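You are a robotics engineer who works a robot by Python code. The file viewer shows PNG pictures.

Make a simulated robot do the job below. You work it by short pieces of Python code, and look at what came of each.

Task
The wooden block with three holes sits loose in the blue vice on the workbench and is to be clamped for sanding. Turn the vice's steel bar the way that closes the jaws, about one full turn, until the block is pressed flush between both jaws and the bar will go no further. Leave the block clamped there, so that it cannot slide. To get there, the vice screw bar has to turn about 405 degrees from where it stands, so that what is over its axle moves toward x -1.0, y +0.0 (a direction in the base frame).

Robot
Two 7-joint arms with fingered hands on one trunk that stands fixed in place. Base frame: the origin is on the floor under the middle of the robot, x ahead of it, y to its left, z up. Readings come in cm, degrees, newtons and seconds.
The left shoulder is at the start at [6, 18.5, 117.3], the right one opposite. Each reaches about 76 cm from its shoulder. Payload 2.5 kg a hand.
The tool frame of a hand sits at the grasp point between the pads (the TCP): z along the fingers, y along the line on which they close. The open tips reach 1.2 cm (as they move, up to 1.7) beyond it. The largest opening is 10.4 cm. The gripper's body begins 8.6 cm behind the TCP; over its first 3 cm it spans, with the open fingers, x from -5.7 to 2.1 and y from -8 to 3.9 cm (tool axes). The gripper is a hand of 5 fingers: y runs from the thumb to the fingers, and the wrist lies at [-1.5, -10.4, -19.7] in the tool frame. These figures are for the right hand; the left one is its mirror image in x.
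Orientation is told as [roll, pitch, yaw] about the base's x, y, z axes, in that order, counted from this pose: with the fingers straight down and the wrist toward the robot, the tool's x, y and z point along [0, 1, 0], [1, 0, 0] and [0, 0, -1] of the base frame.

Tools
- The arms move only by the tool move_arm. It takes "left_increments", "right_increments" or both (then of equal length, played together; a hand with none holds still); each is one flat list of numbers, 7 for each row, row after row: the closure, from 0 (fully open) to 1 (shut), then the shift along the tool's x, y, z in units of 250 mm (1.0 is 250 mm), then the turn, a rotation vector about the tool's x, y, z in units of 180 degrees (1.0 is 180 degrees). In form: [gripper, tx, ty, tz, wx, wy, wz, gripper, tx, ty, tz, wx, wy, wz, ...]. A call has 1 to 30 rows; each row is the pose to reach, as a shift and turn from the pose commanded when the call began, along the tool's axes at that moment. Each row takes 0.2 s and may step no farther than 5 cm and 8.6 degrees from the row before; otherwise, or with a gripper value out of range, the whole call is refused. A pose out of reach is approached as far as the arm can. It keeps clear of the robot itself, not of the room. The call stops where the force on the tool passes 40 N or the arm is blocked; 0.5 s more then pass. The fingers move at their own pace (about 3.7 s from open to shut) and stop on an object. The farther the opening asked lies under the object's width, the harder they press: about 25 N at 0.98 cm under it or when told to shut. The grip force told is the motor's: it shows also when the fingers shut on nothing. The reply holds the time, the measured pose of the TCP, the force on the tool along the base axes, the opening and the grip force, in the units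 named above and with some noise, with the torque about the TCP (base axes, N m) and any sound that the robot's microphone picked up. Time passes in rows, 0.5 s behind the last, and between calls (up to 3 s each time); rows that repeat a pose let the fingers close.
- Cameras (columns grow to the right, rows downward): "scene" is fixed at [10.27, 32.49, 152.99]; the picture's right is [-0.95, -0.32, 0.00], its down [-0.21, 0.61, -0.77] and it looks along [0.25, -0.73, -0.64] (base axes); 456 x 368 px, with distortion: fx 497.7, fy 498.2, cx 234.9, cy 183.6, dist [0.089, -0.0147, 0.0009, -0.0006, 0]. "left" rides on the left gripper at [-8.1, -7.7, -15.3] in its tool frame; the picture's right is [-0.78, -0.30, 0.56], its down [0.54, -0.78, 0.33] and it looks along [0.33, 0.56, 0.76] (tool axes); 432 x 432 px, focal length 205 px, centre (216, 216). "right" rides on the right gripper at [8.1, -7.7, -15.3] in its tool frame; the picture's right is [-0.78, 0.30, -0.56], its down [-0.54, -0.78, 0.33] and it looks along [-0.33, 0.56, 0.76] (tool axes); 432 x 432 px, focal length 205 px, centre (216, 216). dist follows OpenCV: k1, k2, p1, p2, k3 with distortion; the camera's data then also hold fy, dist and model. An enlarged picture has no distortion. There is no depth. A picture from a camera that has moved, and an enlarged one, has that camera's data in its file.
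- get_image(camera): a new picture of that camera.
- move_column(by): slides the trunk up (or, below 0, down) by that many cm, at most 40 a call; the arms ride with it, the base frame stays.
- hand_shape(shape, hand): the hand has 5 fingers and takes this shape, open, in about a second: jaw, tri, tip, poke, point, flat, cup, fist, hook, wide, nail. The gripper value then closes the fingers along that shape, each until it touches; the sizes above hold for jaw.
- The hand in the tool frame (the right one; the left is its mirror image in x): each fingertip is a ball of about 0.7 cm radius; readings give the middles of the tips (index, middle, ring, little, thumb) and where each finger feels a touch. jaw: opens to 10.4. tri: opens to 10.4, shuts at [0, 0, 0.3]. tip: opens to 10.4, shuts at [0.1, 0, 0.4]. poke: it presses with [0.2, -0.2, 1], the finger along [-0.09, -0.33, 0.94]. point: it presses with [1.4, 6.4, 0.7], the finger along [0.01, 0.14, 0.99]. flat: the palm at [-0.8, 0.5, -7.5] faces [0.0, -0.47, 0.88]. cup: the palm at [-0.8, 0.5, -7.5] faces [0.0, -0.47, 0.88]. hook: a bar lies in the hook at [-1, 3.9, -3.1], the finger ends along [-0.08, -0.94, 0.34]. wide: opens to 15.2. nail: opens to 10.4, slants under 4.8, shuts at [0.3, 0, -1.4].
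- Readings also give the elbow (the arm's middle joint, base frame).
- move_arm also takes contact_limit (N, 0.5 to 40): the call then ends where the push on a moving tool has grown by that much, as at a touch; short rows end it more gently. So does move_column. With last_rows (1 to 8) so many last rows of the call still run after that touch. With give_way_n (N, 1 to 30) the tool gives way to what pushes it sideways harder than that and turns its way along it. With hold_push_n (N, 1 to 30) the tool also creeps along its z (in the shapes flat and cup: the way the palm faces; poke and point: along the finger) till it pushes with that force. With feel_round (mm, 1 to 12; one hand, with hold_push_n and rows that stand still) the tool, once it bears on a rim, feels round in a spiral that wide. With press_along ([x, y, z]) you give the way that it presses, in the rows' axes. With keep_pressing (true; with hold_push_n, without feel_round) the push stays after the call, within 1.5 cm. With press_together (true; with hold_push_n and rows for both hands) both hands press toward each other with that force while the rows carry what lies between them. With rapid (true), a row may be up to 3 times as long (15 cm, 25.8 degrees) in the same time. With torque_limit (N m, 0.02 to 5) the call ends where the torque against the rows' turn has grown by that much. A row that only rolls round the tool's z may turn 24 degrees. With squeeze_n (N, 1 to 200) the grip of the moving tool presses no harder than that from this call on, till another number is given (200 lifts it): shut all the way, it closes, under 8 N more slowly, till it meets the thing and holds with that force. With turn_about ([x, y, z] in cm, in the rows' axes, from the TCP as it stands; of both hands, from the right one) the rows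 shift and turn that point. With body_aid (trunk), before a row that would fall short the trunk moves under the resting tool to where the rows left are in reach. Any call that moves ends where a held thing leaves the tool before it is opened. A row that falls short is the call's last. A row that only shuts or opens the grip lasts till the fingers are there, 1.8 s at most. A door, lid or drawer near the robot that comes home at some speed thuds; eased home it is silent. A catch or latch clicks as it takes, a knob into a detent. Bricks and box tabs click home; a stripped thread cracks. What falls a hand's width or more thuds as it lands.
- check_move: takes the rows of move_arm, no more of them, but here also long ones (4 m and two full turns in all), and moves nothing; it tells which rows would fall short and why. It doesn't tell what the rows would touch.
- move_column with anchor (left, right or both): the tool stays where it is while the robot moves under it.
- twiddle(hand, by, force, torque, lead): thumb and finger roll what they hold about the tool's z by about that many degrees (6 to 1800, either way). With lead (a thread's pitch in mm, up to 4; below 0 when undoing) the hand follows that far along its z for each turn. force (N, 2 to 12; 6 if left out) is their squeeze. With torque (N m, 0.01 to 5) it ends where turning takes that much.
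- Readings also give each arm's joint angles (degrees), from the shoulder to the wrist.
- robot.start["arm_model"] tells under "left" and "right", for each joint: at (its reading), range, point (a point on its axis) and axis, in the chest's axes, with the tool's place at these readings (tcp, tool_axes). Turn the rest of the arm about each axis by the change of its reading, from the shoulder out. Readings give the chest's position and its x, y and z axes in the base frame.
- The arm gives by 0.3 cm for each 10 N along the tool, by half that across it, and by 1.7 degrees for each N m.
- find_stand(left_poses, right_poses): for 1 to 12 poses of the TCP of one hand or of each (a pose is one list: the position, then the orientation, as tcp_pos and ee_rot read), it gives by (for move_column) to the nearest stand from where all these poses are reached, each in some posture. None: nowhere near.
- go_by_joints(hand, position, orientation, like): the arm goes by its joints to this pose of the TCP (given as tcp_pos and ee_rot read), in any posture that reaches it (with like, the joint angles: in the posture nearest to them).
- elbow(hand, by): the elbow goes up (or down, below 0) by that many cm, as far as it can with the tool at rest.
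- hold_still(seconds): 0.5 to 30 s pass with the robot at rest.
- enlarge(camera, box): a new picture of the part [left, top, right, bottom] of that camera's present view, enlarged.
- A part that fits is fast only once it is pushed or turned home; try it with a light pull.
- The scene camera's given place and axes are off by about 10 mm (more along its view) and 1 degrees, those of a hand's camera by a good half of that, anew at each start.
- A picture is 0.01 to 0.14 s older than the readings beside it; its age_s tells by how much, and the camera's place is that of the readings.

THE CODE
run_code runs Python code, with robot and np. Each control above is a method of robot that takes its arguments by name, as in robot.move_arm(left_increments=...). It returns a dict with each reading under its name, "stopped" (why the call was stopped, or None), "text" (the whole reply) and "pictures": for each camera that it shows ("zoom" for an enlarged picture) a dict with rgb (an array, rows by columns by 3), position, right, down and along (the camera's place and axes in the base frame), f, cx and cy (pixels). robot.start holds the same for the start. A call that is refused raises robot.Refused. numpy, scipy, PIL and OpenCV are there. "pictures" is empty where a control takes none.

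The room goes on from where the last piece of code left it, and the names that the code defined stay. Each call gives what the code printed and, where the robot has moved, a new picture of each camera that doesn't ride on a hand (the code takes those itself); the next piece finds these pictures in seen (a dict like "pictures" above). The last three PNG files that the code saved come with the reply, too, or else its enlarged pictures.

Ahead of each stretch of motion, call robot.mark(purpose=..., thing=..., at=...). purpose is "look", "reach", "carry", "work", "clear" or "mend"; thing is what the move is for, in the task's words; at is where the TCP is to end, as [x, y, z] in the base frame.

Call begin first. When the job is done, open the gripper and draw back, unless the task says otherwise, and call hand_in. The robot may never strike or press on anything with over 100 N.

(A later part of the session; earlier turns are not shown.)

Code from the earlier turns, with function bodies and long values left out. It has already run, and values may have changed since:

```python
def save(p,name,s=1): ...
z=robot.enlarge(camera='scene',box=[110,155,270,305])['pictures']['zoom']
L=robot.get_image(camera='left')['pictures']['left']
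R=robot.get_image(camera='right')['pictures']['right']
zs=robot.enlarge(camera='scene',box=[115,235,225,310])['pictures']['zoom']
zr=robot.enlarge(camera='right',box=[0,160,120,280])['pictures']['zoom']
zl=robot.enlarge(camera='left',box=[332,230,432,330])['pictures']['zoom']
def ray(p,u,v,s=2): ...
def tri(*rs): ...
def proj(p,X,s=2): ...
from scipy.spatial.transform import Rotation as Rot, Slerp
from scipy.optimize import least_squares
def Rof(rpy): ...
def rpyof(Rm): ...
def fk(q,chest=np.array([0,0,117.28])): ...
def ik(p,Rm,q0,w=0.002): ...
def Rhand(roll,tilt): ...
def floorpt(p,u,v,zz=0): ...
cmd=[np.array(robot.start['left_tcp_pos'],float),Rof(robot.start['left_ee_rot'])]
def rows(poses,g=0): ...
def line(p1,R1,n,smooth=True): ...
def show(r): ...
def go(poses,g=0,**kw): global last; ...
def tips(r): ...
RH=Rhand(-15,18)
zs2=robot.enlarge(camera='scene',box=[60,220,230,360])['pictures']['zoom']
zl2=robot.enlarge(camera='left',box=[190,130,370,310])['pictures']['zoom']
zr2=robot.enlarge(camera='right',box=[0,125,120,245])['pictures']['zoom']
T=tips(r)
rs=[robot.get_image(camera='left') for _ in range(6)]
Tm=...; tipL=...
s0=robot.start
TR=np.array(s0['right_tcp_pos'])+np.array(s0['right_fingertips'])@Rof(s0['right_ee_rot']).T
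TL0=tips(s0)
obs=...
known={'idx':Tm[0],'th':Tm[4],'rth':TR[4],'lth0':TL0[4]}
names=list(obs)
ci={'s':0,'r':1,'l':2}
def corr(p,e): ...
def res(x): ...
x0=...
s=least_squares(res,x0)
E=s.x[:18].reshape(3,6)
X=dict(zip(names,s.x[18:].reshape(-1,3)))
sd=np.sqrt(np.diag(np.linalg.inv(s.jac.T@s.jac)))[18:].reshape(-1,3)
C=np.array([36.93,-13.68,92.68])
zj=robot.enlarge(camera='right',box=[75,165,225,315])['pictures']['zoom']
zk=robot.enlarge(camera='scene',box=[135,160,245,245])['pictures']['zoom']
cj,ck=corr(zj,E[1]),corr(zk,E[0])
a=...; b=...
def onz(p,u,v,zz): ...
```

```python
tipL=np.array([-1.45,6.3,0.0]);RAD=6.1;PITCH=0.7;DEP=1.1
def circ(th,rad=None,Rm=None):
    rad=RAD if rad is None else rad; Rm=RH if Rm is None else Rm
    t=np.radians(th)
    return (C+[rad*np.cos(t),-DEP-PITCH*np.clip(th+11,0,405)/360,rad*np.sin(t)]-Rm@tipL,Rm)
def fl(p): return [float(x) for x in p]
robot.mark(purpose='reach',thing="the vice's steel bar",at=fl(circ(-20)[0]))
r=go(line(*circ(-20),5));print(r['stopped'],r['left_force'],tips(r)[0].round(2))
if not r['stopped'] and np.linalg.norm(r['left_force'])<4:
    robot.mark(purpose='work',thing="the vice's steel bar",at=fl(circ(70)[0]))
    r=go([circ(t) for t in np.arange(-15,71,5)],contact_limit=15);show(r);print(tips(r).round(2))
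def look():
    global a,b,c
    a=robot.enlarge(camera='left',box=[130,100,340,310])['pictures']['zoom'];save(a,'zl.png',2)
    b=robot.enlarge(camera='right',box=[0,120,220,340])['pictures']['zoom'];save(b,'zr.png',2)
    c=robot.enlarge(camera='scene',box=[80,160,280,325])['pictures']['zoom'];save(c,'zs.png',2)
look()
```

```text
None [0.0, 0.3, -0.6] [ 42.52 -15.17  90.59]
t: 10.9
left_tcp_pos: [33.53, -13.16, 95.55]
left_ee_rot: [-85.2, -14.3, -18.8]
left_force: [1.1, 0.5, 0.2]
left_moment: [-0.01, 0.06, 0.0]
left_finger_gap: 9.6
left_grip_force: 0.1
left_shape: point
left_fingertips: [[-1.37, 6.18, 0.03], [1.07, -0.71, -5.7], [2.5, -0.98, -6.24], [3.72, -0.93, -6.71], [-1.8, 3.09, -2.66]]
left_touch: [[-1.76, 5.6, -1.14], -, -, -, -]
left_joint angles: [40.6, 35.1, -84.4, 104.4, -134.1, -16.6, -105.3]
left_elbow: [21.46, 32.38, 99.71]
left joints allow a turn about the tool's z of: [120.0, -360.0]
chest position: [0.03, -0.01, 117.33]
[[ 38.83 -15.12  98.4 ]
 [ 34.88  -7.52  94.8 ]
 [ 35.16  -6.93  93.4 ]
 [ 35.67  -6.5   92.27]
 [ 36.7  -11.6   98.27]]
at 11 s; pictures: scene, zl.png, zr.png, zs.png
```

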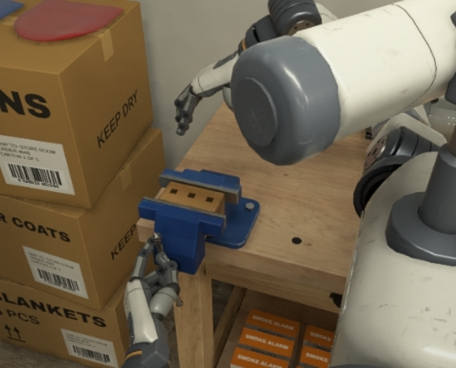

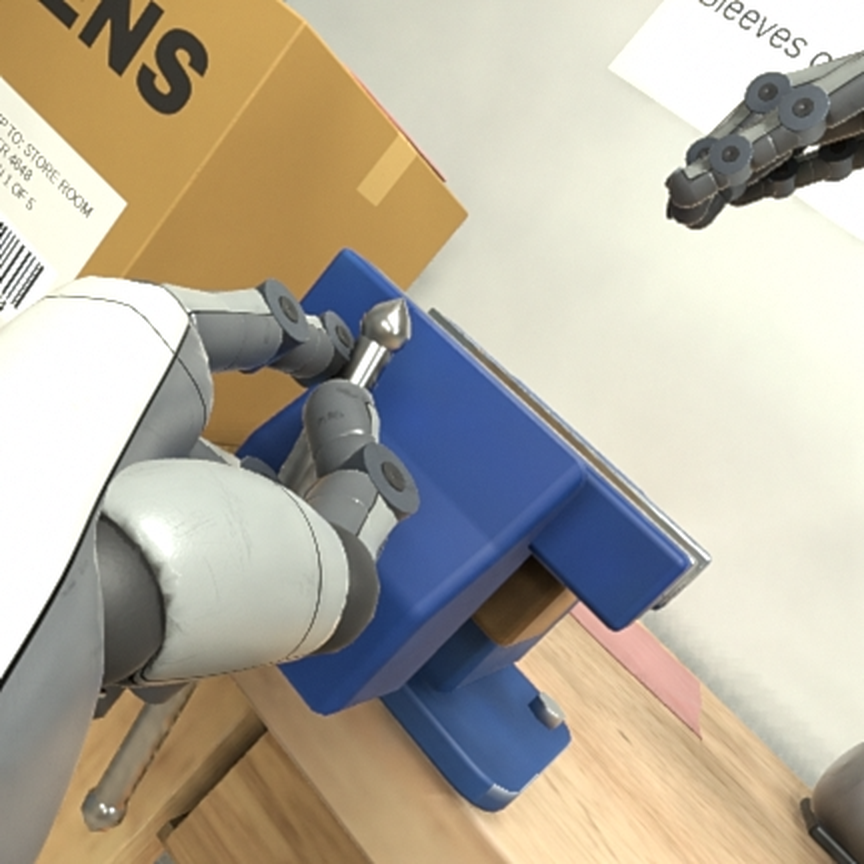

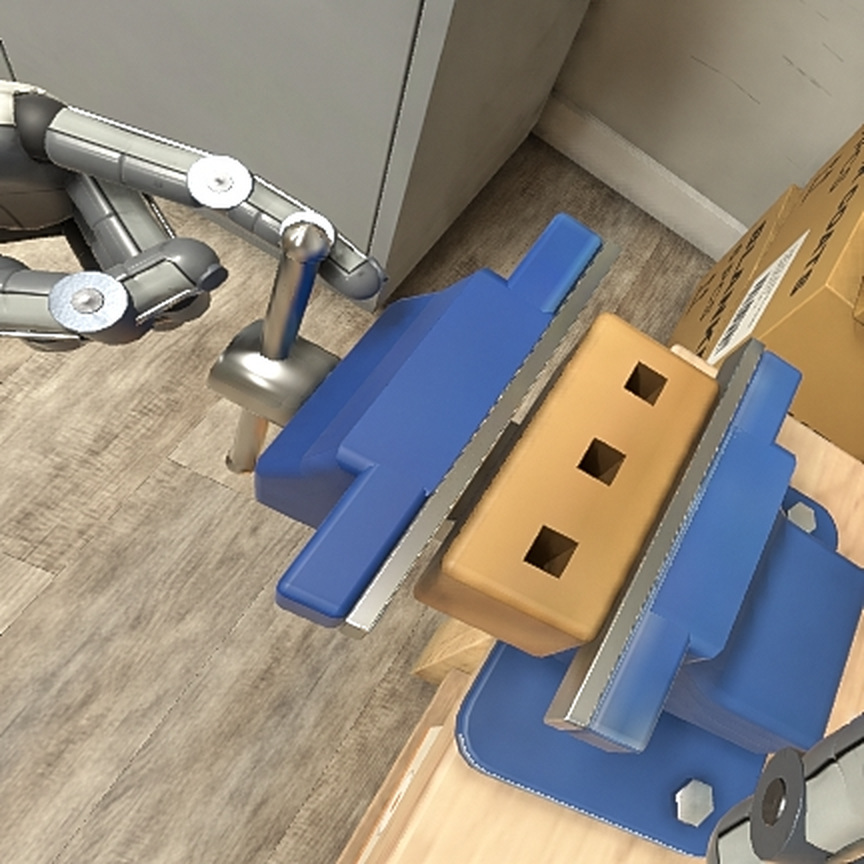

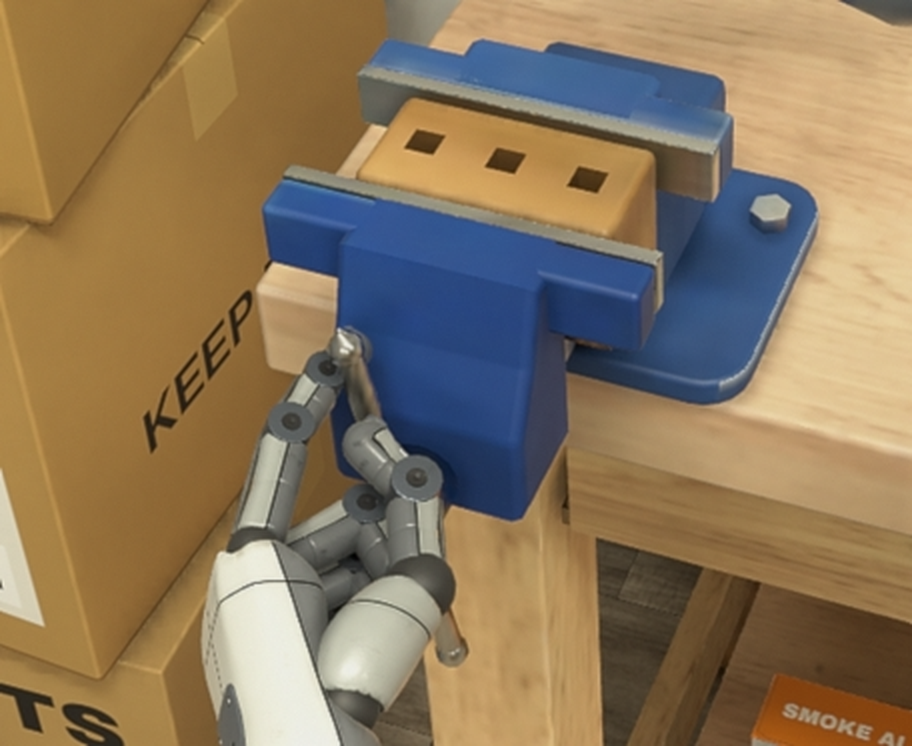

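```python
print(tri(ray(corr(b,E[1]),366,629),ray(corr(c,E[0]),662,254)))
P=[circ(t) for t in np.arange(79,341,9)]
ck_=robot.check_move(left_increments=rows(P))['text'];print(ck_)
if ck_.startswith('every'):
    robot.mark(purpose='work',thing="the vice's steel bar",at=fl(P[-1][0]))
    r=go(P);show(r);print(tips(r).round(2));look()
```

```text
(array([ 29.92, -21.07, 100.54]), [0.04, 0.04])
every row is in reach
left fingertips at the last pose, as now bent (base frame): [[42.6, -15.5, 90.5], [38.6, -7.9, 87.0], [38.9, -7.3, 85.5], [39.3, -6.9, 84.4], [40.4, -11.9, 90.4]]
t: 17.4
left_tcp_pos: [37.24, -13.51, 87.67]
left_ee_rot: [-85.1, -14.2, -18.8]
left_force: [-1.5, -0.3, -0.7]
left_moment: [-0.03, 0.04, -0.02]
left_finger_gap: 0.0
left_grip_force: 0.1
left_shape: point
left_fingertips: [[-1.37, 6.57, -0.15], [1.07, -0.71, -5.7], [2.5, -0.98, -6.24], [3.72, -0.93, -6.71], [-1.8, 3.09, -2.66]]
left_touch: [[-2.07, 6.54, -1.49], -, -, -, -]
left_joint angles: [43.2, 25.0, -93.4, 78.0, -142.7, -33.8, -93.8]
left_elbow: [23.28, 28.25, 98.81]
left joints allow a turn about the tool's z of: [50.0, -160.0]
chest position: [0.03, -0.01, 117.33]
[[ 42.96 -15.42  90.62]
 [ 38.58  -7.87  86.93]
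 [ 38.87  -7.27  85.53]
 [ 39.37  -6.84  84.4 ]
 [ 40.41 -11.95  90.39]]
at 17 s; pictures: scene, zl.png, zr.png, zs.png
```

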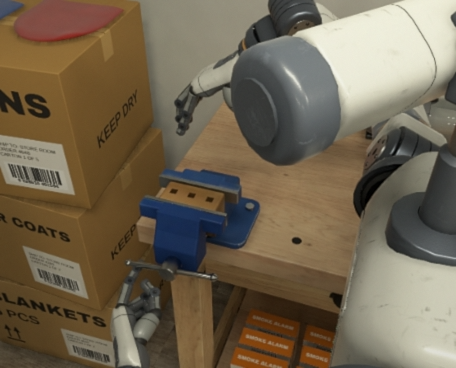

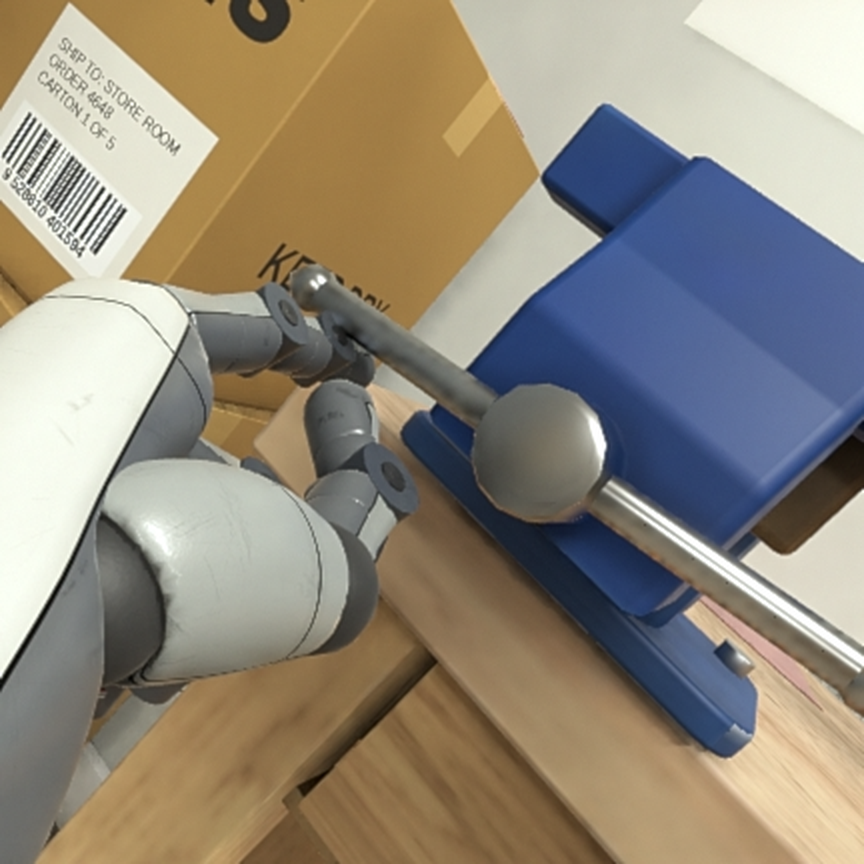

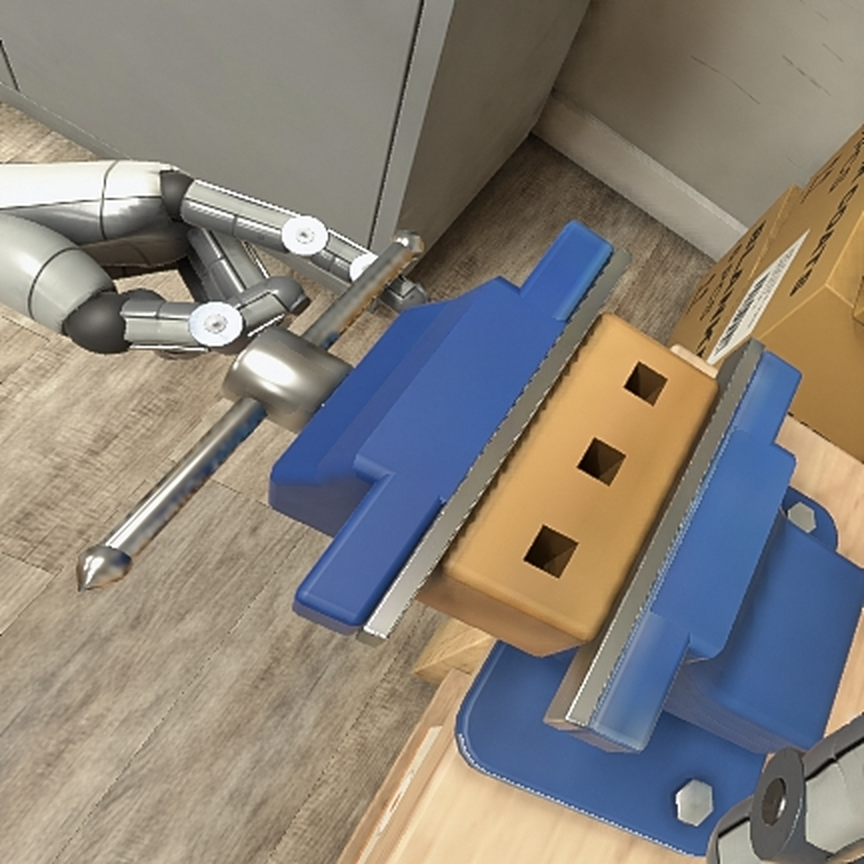

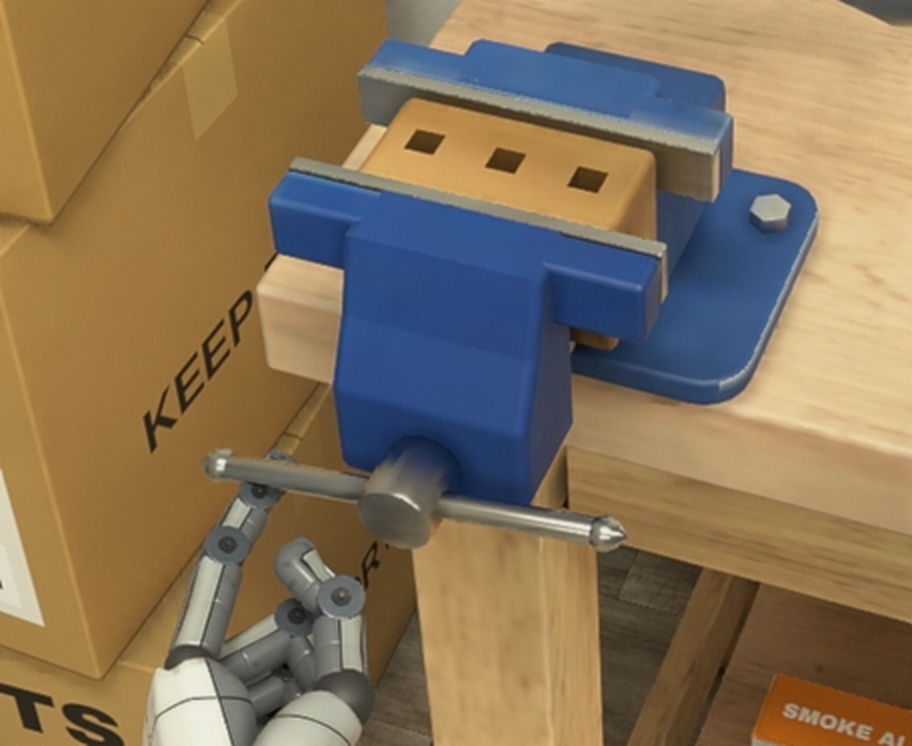

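```python
print(tri(ray(corr(b,E[1]),387,637),ray(corr(c,E[0]),666,245)))
def barang(ub,vb,uc,vc):
    p=tri(ray(corr(b,E[1]),ub,vb),ray(corr(c,E[0]),uc,vc))[0];return p,np.degrees(np.arctan2(p[2]-C[2],p[0]-C[0])).round(1)
print(barang(407,247,218,464),barang(103,566,606,533))
P=[circ(t) for t in np.r_[np.arange(345,386,5),np.arange(388,413,3)]]
robot.mark(purpose='work',thing="the vice's steel bar",at=fl(P[-1][0]))
r=go(P,contact_limit=14);show(r);print(tips(r).round(2));look()
def fang(r):
    p=np.array(r['left_tcp_pos'])+Rof(r['left_ee_rot'])@tipL-C;q=tips(r)[0]-C
    return np.degrees(np.arctan2(p[2],p[0])).round(1),np.degrees(np.arctan2(q[2],q[0])).round(1)
print(fang(r))
```

```text
(array([ 29.96, -21.62, 100.48]), [0.02, 0.02])
(array([ 44.49, -14.27,  91.57]), np.float64(-8.4)) (array([ 29.47, -14.26,  93.72]), np.float64(172.1))
t: 20.1
left_tcp_pos: [37.42, -13.5, 91.47]
left_ee_rot: [-85.7, -12.3, -18.1]
left_force: [0.9, 0.3, -12.8]
left_moment: [0.07, 0.73, 0.04]
left_finger_gap: 9.58
left_grip_force: 0.1
left_shape: point
left_fingertips: [[-1.1, 6.22, 0.01], [1.07, -0.71, -5.7], [2.5, -0.98, -6.24], [3.72, -0.93, -6.71], [-1.8, 3.09, -2.66]]
left_touch: [[-1.61, 5.98, -1.23], -, -, -, -]
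left_joint angles: [44.5, 29.0, -90.0, 88.5, -139.5, -25.4, -94.8]
left_elbow: [22.92, 29.77, 99.64]
left joints allow a turn about the tool's z of: [70.0, -170.0]
chest position: [-0.09, -0.06, 117.39]
stopped in row 10 (left hand): the force on the tool changed by as much as was asked; the commanded pose now lies on the row's line, as far along as the tool got
[[ 42.95 -15.4   93.87]
 [ 38.68  -7.85  90.69]
 [ 38.91  -7.24  89.28]
 [ 39.37  -6.8   88.14]
 [ 40.67 -11.91  94.08]]
(np.float64(14.4), np.float64(11.2))
at 20 s; pictures: scene, zl.png, zr.png, zs.png
```

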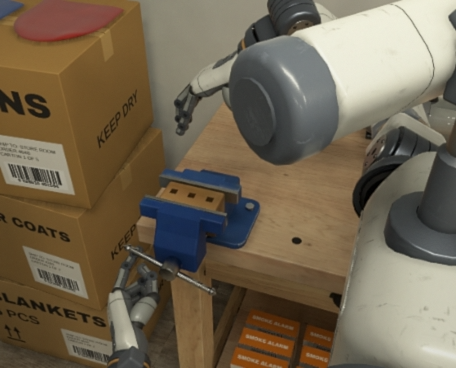

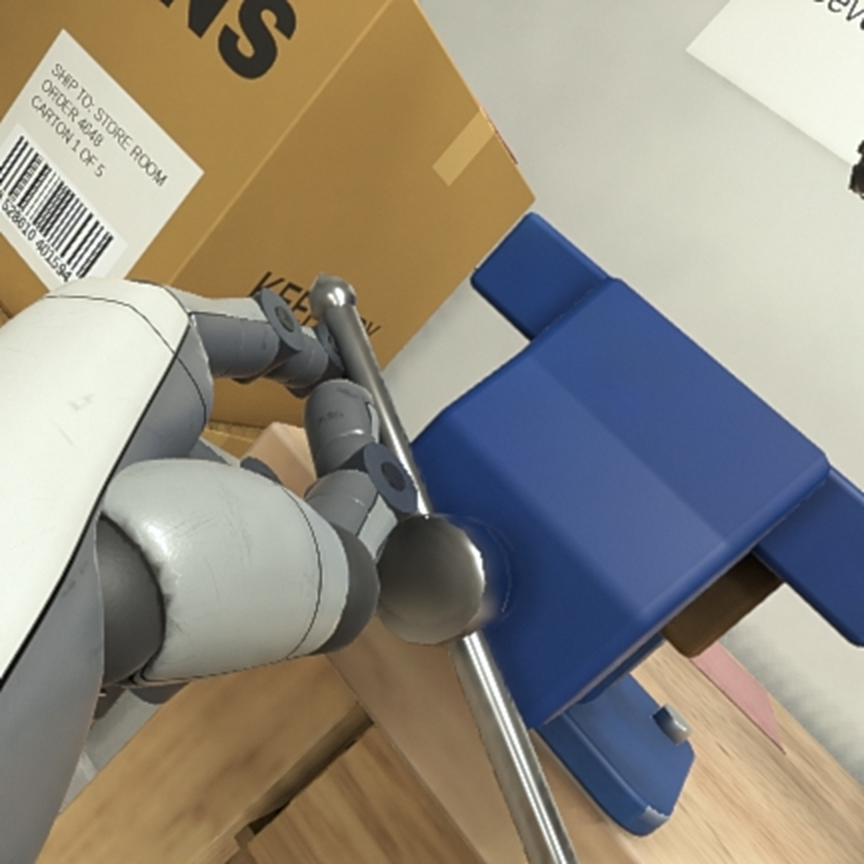

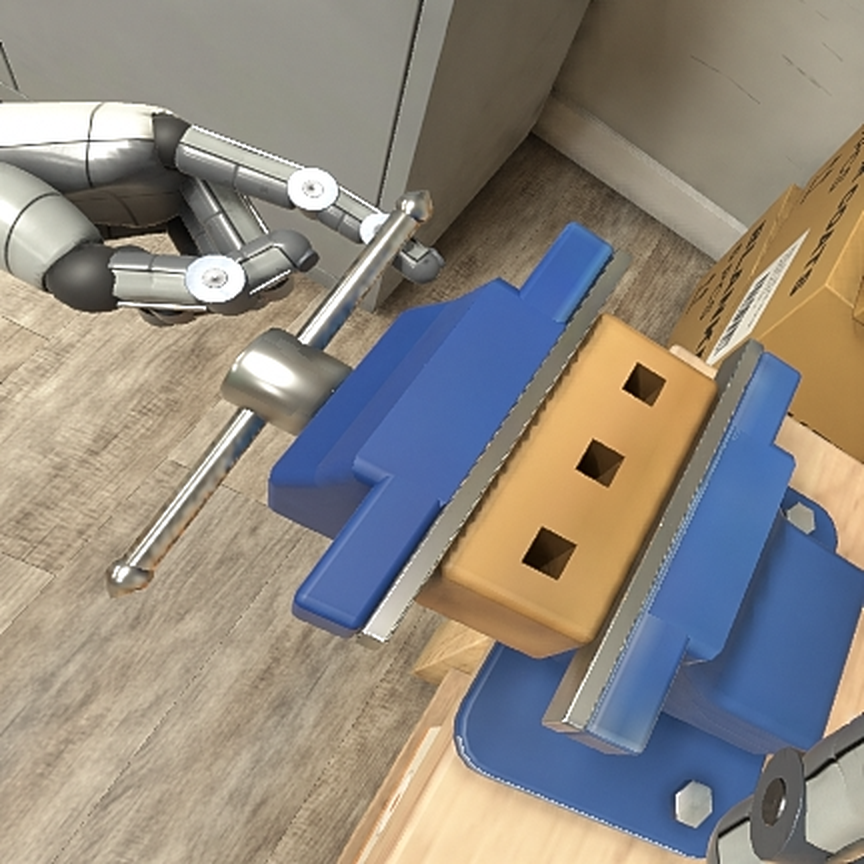

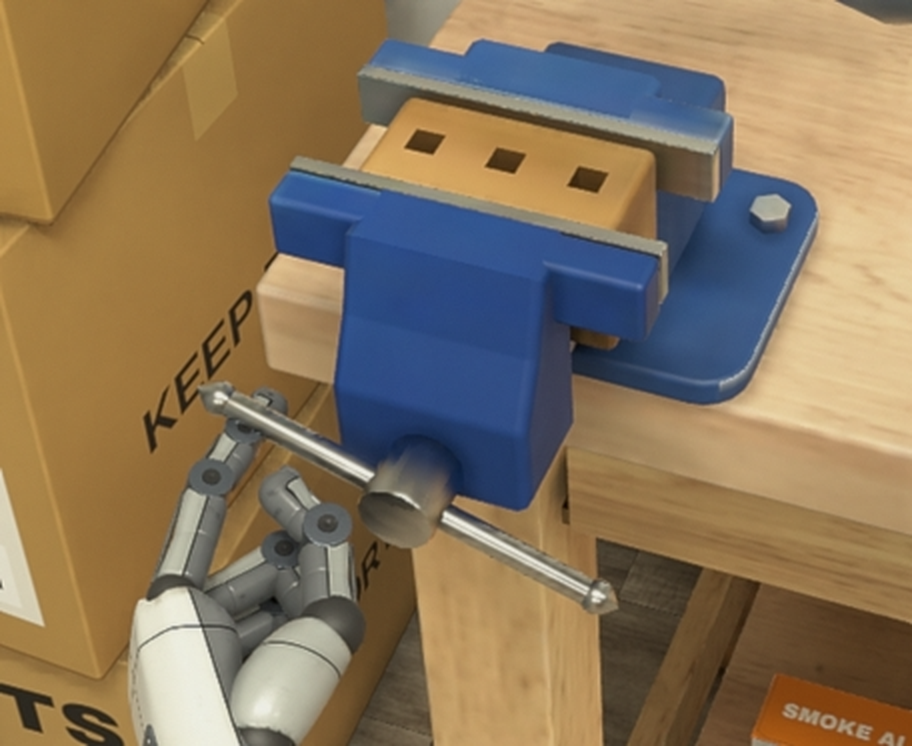

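```python
print(barang(414,207,217,398),barang(130,577,599,596))
cmd[:]=[circ(380)[0],RH]
P=[circ(t) for t in np.arange(382.5,421,2.5)]
robot.mark(purpose='work',thing="the vice's steel bar",at=fl(P[-1][0]))
r=go(P,contact_limit=16);show(r);print(tips(r).round(2),fang(r));look()
```

```text
(array([ 44.18, -14.32,  95.18]), np.float64(19.0)) (array([ 29.88, -14.4 ,  90.05]), np.float64(-159.5))
t: 22.6
left_tcp_pos: [36.81, -13.44, 91.89]
left_ee_rot: [-85.2, -7.1, -18.1]
left_force: [8.4, -2.2, -17.0]
left_moment: [0.2, 1.27, -0.06]
left_finger_gap: 0.0
left_grip_force: 0.0
left_shape: point
left_fingertips: [[-1.86, 6.42, -0.13], [1.07, -0.71, -5.7], [2.5, -0.98, -6.24], [3.72, -0.93, -6.71], [-1.8, 3.09, -2.66]]
left_touch: [[-2.13, 6.07, -1.13], -, -, -, -]
left_joint angles: [44.6, 31.2, -88.8, 93.9, -136.6, -18.9, -94.0]
left_elbow: [23.14, 30.98, 100.06]
left joints allow a turn about the tool's z of: [80.0, -180.0]
chest position: [0.19, 0.0, 117.34]
stopped in row 10 (left hand): the force on the tool changed by as much as was asked; the commanded pose now lies on the row's line, as far along as the tool got
[[ 42.64 -15.37  94.53]
 [ 38.    -7.76  91.22]
 [ 38.11  -7.1   89.81]
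 [ 38.48  -6.62  88.65]
 [ 40.26 -11.94  94.27]] (np.float64(14.2), np.float64(18.0))
at 23 s; pictures: scene, zl.png, zr.png, zs.png
```

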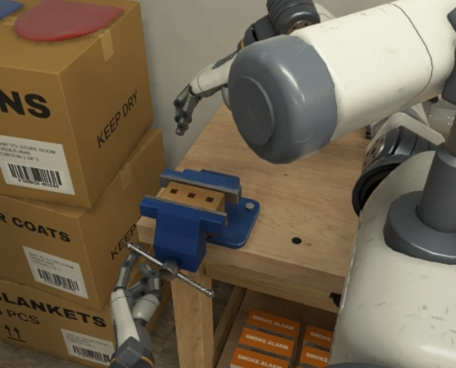

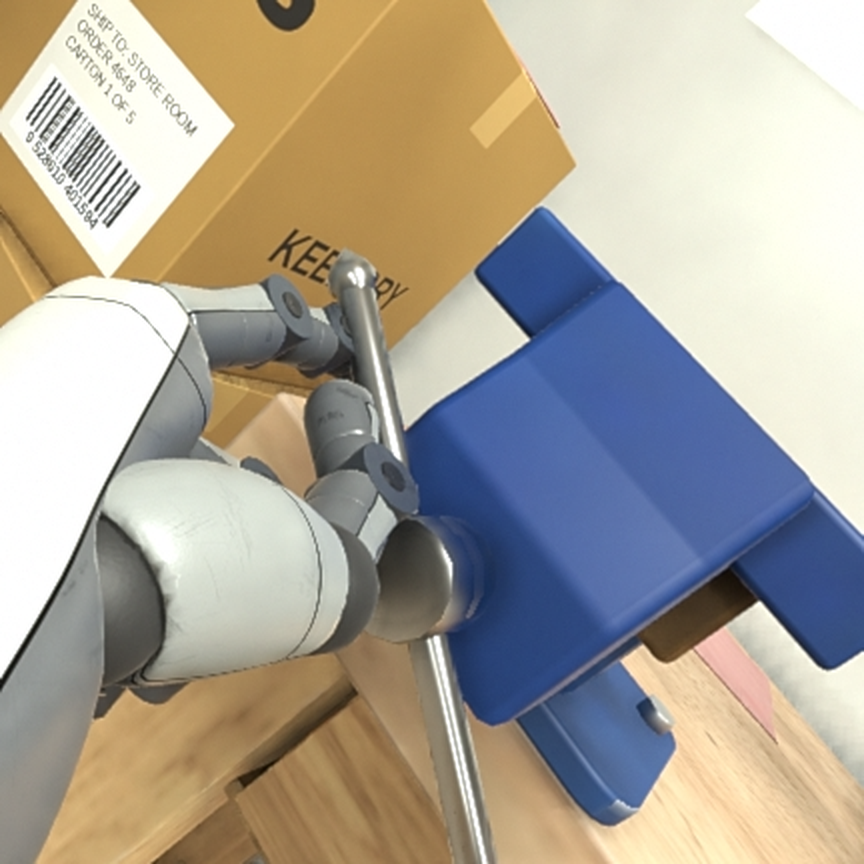

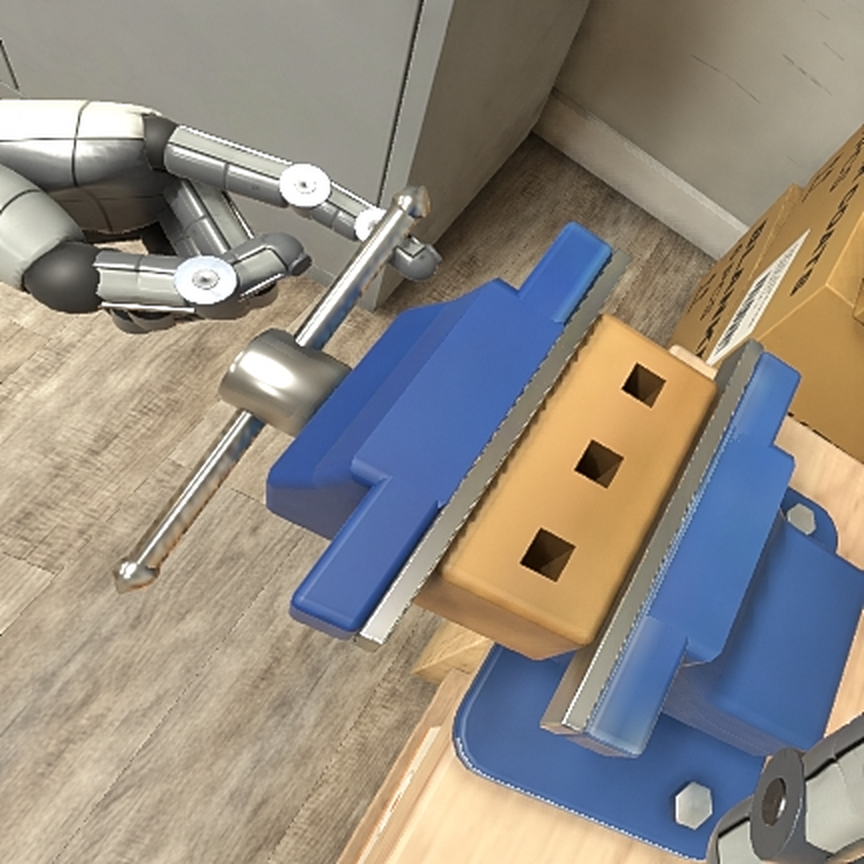

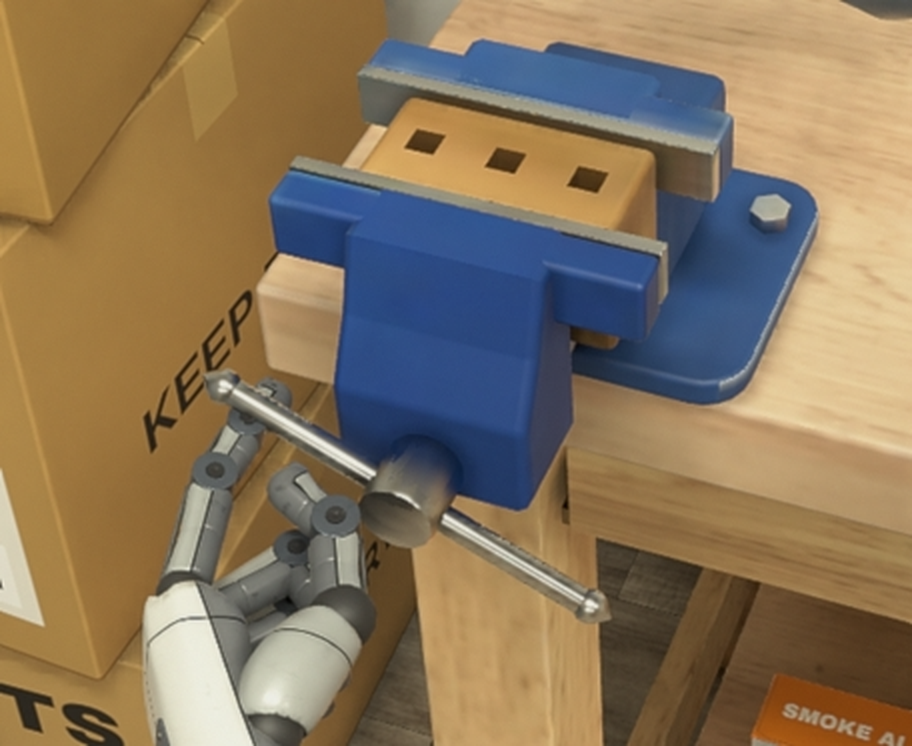

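```python
def angS(p,far,near,y=-14.33):
    q=corr(p,E[0]);P_=[]
    for uv in (far,near):
        o,d=ray(q,*uv);P_.append(o+d*(y-o[1])/d[1])
    d=P_[0]-P_[1];return np.degrees(np.arctan2(d[2],d[0])).round(1),np.linalg.norm(d).round(2)
print(angS(c,(222,385),(592,606)),angS(c,(217,398),(599,596)),angS(zs,(82,277),(812,476),-13.68))
q=np.array(r['left_joint angles']);p_,R_,pts=fk(q,np.array(r['chest position']));print(p_.round(2),rpyof(R_).round(1))
def jt(q,F,Mo):
    p0,Ra,_=fk(q);o=[]
    for i in range(7):
        d=q.copy();d[i]+=0.01;p1,Rb,_=fk(d)
        o.append(((p1-p0)/100@F+Rot.from_matrix(Rb@Ra.T).as_rotvec()@Mo)/np.radians(0.01))
    return np.round(o,2)
print(jt(q,np.array(r['left_force']),np.array(r['left_moment'])))
print(ik(np.array(r['left_tcp_pos']),RH,q,0.02)[0].round(1),q)
print(r['text'])
# hand pose now, from the hand camera's place
g=robot.get_image(camera='left');print(g['text']);g=g['pictures']['left']
Ac=np.array([L['right'],L['down'],L['along']]).T;At=Rof(s0['left_ee_rot']).T@Ac
print(rpyof(np.array([g['right'],g['down'],g['along']]).T@At.T).round(1))
```

```text
(np.float64(25.1), np.float64(15.14)) (np.float64(19.3), np.float64(15.14)) (np.float64(-0.5), np.float64(15.25))
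[ 36.9  -13.43  92.03] [-85.3  -7.3 -18.1]
[-4.36  4.98 -4.12 -7.74  0.97  4.53  0.57]
[  44.3   29.6  -89.6   89.9 -140.1  -25.5  -96.2] [  44.6   31.2  -88.8   93.9 -136.6  -18.9  -94. ]
t: 22.6
left_tcp_pos: [36.81, -13.44, 91.89]
left_ee_rot: [-85.2, -7.1, -18.1]
left_force: [8.4, -2.2, -17.0]
left_moment: [0.2, 1.27, -0.06]
left_finger_gap: 0.0
left_grip_force: 0.0
left_shape: point
left_fingertips: [[-1.86, 6.42, -0.13], [1.07, -0.71, -5.7], [2.5, -0.98, -6.24], [3.72, -0.93, -6.71], [-1.8, 3.09, -2.66]]
left_touch: [[-2.13, 6.07, -1.13], -, -, -, -]
left_joint angles: [44.6, 31.2, -88.8, 93.9, -136.6, -18.9, -94.0]
left_elbow: [23.14, 30.98, 100.06]
right_tcp_pos: [34.13, -28.44, 110.03]
right_ee_rot: [0.0, 0.1, 0.0]
right_force: [0.3, 0.1, 0.7]
right_moment: [-0.02, 0.0, -0.01]
right_finger_gap: 10.35
right_grip_force: 0.1
right_shape: jaw
right_fingertips: [[0.6, 5.81, 0.28], [-1.06, 5.85, 0.45], [-2.85, 5.89, 0.04], [-4.25, 5.76, -1.93], [-0.02, -5.93, 0.12]]
right_joint angles: [23.8, 79.0, 17.0, 134.1, 84.7, -100.0, 40.8]
right_elbow: [9.77, -44.96, 113.92]
left joints allow a turn about the tool's z of: [80.0, -180.0]
trunk travel left (down, up): [-56.8, 37.2]
chest position: [0.19, 0.0, 117.34]
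chest axes: [[1.0, 0.0, -0.0024], [0.0, 1.0, 0.0006], [0.0024, -0.0006, 1.0]]
stopped in row 10 (left hand): the force on the tool changed by as much as was asked; the commanded pose now lies on the row's line, as far along as the tool got
taken
[-85.3  -7.  -18.1]
at 23 s; pictures: none, as the robot has not moved
```

```python
qn=np.array([44.3,30.6,-89.6,91.9,-139,-24,-97.])
def Rt(roll,down,yaw): return Rot.from_euler('z',yaw,degrees=True).as_matrix()@Rot.from_euler('x',down,degrees=True).as_matrix()@Rhand(roll,18)
cpt=np.array([-1.45,6.15,-1.2])
def evalp(Rm,th,Fn=35):
    t=np.radians(th);er=np.array([np.cos(t),0,np.sin(t)]);et=np.array([-np.sin(t),0,np.cos(t)])
    pc=np.array([C[0],-14.33,C[2]])+6.6*er-1.15*et
    p=pc-Rm@cpt;q=qn.copy();p0,Ra,_=fk(qn);sl=Slerp([0,1],Rot.from_matrix([Ra,Rm]));m6=99
    for s_ in np.linspace(0.2,1,5):
        q,e=ik(p0+(p-p0)*s_,sl(s_).as_matrix(),q,0.02);m6=min(m6,abs(q[5]))
    F=-Fn*et;G=np.array([0,0,-13.]);pg=Rm@np.array([0.5,-4,-11.])
    tq=jt(q,F+G,np.cross(Rm@cpt/100,F)+np.cross(pg/100,G))
    return q.round(),tq,fk(q)[2][3].round(),round(m6)
for th in (40,220):
    for roll,down,yaw in [(-15,0,0),(-15,0,-20),(-15,15,-25),(-15,20,25),(-15,25,-20),(-15,35,-15),(-15,40,0),(-15,10,25),(-15,0,25),(-15,30,25)]:
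        print(th,(roll,down,yaw),*evalp(Rt(roll,down,yaw),th))
```

```text
40 (-15, 0, 0) [  46.   30.  -89.   92. -139.  -24.  -96.] [ -9.08  13.29  -7.15 -18.52   2.59   8.95   1.03] [ 23.  30. 100.] 24
40 (-15, 0, -20) [  65.   22. -110.   70. -152.  -51.  -67.] [ -9.67  11.51 -10.15 -13.99   0.45   9.69   1.07] [ 29.  27. 106.] 29
40 (-15, 15, -25) [  80.   22. -120.   76. -156.  -45.  -60.] [ -9.86   9.29 -12.73 -12.15  -0.99   9.53   1.  ] [ 31.  27. 112.] 26
40 (-15, 20, 25) [  -8.   -2.  -35.  118. -164.   39. -132.] [ -8.45  10.75   9.18 -17.98  -3.5    5.73   0.72] [ 4. 16. 90.] 4
40 (-15, 25, -20) [  89.   25. -125.   89. -152.  -29.  -63.] [ -9.69   7.55 -14.2  -11.73  -0.32   9.4    0.94] [ 31.  28. 116.] 22
40 (-15, 35, -15) [  99.   24. -130.  100. -142.  -14.  -68.] [ -9.51   5.49 -15.18 -10.4    0.42   9.03   0.87] [ 31.  28. 120.] 12
40 (-15, 40, 0) [  67.   34.  -88.  114. -131.   33.  -95.] [ -9.08  11.33 -11.44 -16.03  -0.52   7.96   0.77] [ 28.  32. 108.] 0
40 (-15, 10, 25) [  -4.    7.  -41.  111. -164.   19. -120.] [ -8.44  11.35   7.13 -19.62  -1.1    7.24   0.8 ] [ 6. 20. 90.] 4
40 (-15, 0, 25) [  -1.    9.  -46.  102. -148.   -0. -131.] [ -8.47  11.81   6.13 -19.9    0.88   6.12   0.87] [ 7. 21. 90.] 0
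40 (-15, 30, 25) [ -10.  -15.  -26.  121. -164.   58. -147.] [ -8.5   10.12  11.05 -15.09  -5.74   3.51   0.63] [ 3. 11. 92.] 7
220 (-15, 0, 0) [  24.   32.  -88.   96. -142.  -28. -114.] [-2.05 -8.63 -4.69 11.52 -3.82 -4.54 -1.13] [16. 31. 95.] 24
220 (-15, 0, -20) [  49.   27. -109.   83. -153.  -44.  -86.] [-2.65 -9.72 -1.34 12.15 -3.44 -6.6  -1.15] [ 24.  29. 100.] 28
220 (-15, 15, -25) [  64.   30. -118.   94. -155.  -31.  -81.] [-2.84 -9.42  0.8  13.11 -2.18 -7.26 -1.11] [ 27.  30. 106.] 26
220 (-15, 20, 25) [ -33.    4.  -40.  118. -164.   17. -146.] [-1.42 -0.83 -9.38  5.36  0.96 -1.8  -0.84] [-7. 19. 94.] 2
220 (-15, 25, -20) [  67.   34. -116.  107. -148.  -11.  -89.] [-2.67 -9.26  1.   13.68 -1.62 -6.97 -1.06] [ 27.  32. 108.] 11
220 (-15, 35, -15) [  62.   38. -105.  118. -141.   13.  -99.] [-2.49 -9.47  0.09 13.9  -0.14 -6.18 -0.99] [ 26.  34. 106.] 3
220 (-15, 40, 0) [  28.   34.  -75.  128. -160.   45.  -99.] [-2.05 -8.81 -4.22 12.51  1.78 -5.43 -0.9 ] [17. 32. 97.] 4
220 (-15, 10, 25) [ -25.   11.  -46.  109. -160.   -1. -138.] [-1.42 -2.1  -9.21  6.69 -1.02 -2.77 -0.9 ] [-4. 22. 92.] 1
220 (-15, 0, 25) [ -13.   16.  -58.   98. -143.  -22. -143.] [-1.44 -3.9  -8.53  7.72 -3.41 -2.24 -0.97] [ 1. 24. 91.] 15
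220 (-15, 30, 25) [ -44.  -14.  -33.  125. -164.   36. -168.] [-1.45  1.09 -8.63  2.52  2.61  0.57 -0.76] [-11.  11.  98.] 7
at 23 s; pictures: none, as the robot has not moved
```

```python
cmd[:]=[circ(402.5)[0]+circ(385)[0]-circ(380)[0],RH]
def tp(x,y,zz): return (np.array([x,y,zz])-RH@tipL,RH)
def circ2(th,rad=6.7,y=-15.75):
    t=np.radians(th);return tp(C[0]+rad*np.cos(t),y,C[2]+rad*np.sin(t))
robot.mark(purpose='reach',thing="the vice's steel bar",at=fl(circ2(186)[0]))
P=[circ(396),circ(383),circ(372),tp(42.9,-14.6,93.4),tp(42.7,-13.0,93.3),tp(42.0,-11.6,93.3)]
r=go(P);print(r['stopped'],r['left_tcp_pos'],P[-1][0].round(2),r['left_ee_rot'],r['left_force'],tips(r)[0].round(2))
c=robot.enlarge(camera='scene',box=[80,160,280,325])['pictures']['zoom'];save(c,'zs.png',2)
```

```text
None [36.89, -9.26, 88.67] [36.59 -9.65 90.35] [-85.2, -9.9, -18.1] [0.0, 0.6, 0.5] [ 42.41 -11.15  91.13]
at 24 s; pictures: scene, zs.png
```

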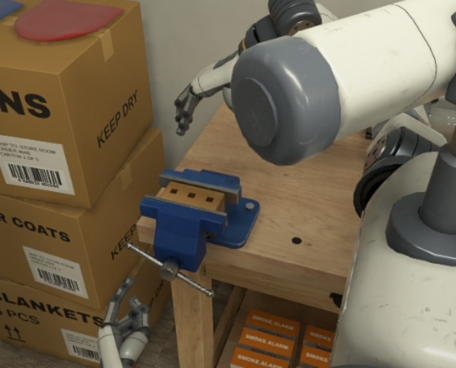

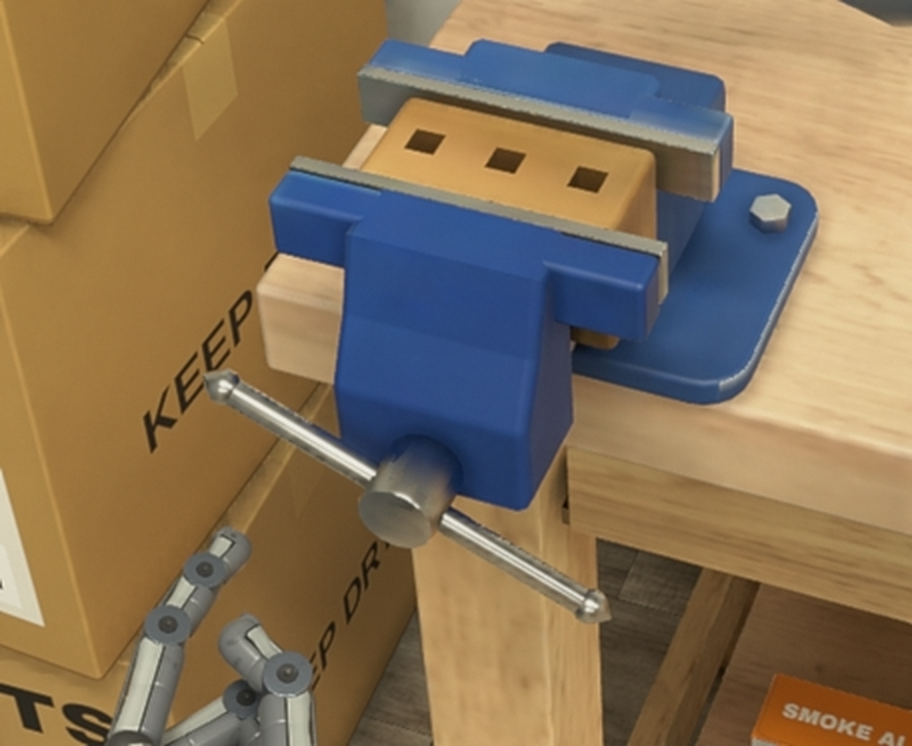

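```python
cmd[:]=[np.array(r['left_tcp_pos'],float),Rof(r['left_ee_rot'])]
W=[(41.3,-11.0,91.3),(39.3,-10.9,91.6),(37,-10.9,91.9),(34.7,-11.0,92.2),(32.6,-11.5,92.4),(31.1,-12.6,92.5),(30.4,-14.0,92.4),(30.25,-15.2,92.2)]
sl=Slerp([0,1],Rot.from_matrix([cmd[1],RH]))
P=[]
for i,w in enumerate(W):
    Rm=sl(min(1,(i+1)/5)).as_matrix();P.append((np.array(w)-Rm@tipL,Rm))
P.append(circ2(187))
r=go(P);print(r['stopped'],r['left_tcp_pos'],P[-1][0].round(2),r['left_ee_rot'],r['left_force'],tips(r)[0].round(2),fang(r))
if not r['stopped'] and np.linalg.norm(r['left_force'])<4 and np.linalg.norm(r['left_tcp_pos']-P[-1][0])<0.5:
    P=[circ2(t) for t in np.arange(190,233,3)]
    robot.mark(purpose='work',thing="the vice's steel bar",at=fl(P[-1][0]))
    r=go(P,contact_limit=32);show(r);print(tips(r).round(2),fang(r))
look()
```

```text
None [24.88, -13.94, 88.9] [ 24.87 -13.8   88.91] [-85.4, -14.2, -18.9] [-0.7, -0.8, -0.6] [ 30.19 -15.83  91.79] (np.float64(-172.9), np.float64(-172.5))
t: 30.0
left_tcp_pos: [26.44, -14.05, 85.77]
left_ee_rot: [-86.0, -19.1, -18.8]
left_force: [-19.7, 4.8, 21.1]
left_moment: [-0.27, -1.82, 0.28]
left_finger_gap: 0.0
left_grip_force: 0.1
left_shape: point
left_fingertips: [[-3.32, 5.72, -0.1], [1.07, -0.71, -5.7], [2.5, -0.98, -6.24], [3.72, -0.93, -6.71], [-1.8, 3.09, -2.66]]
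left_touch: [[-2.74, 5.59, -1.71], -, -, -, -]
left_joint angles: [26.7, 27.8, -90.2, 88.2, -143.9, -34.8, -113.2]
left_elbow: [17.08, 29.31, 95.04]
left joints allow a turn about the tool's z of: [80.0, -220.0]
chest position: [-0.14, -0.02, 117.34]
[[ 30.49 -15.57  90.78]
 [ 27.87  -8.45  84.9 ]
 [ 28.26  -7.91  83.5 ]
 [ 28.85  -7.53  82.4 ]
 [ 29.41 -12.39  88.65]] (np.float64(-146.9), np.float64(-163.6))
at 30 s; pictures: scene, zl.png, zr.png, zs.png
```

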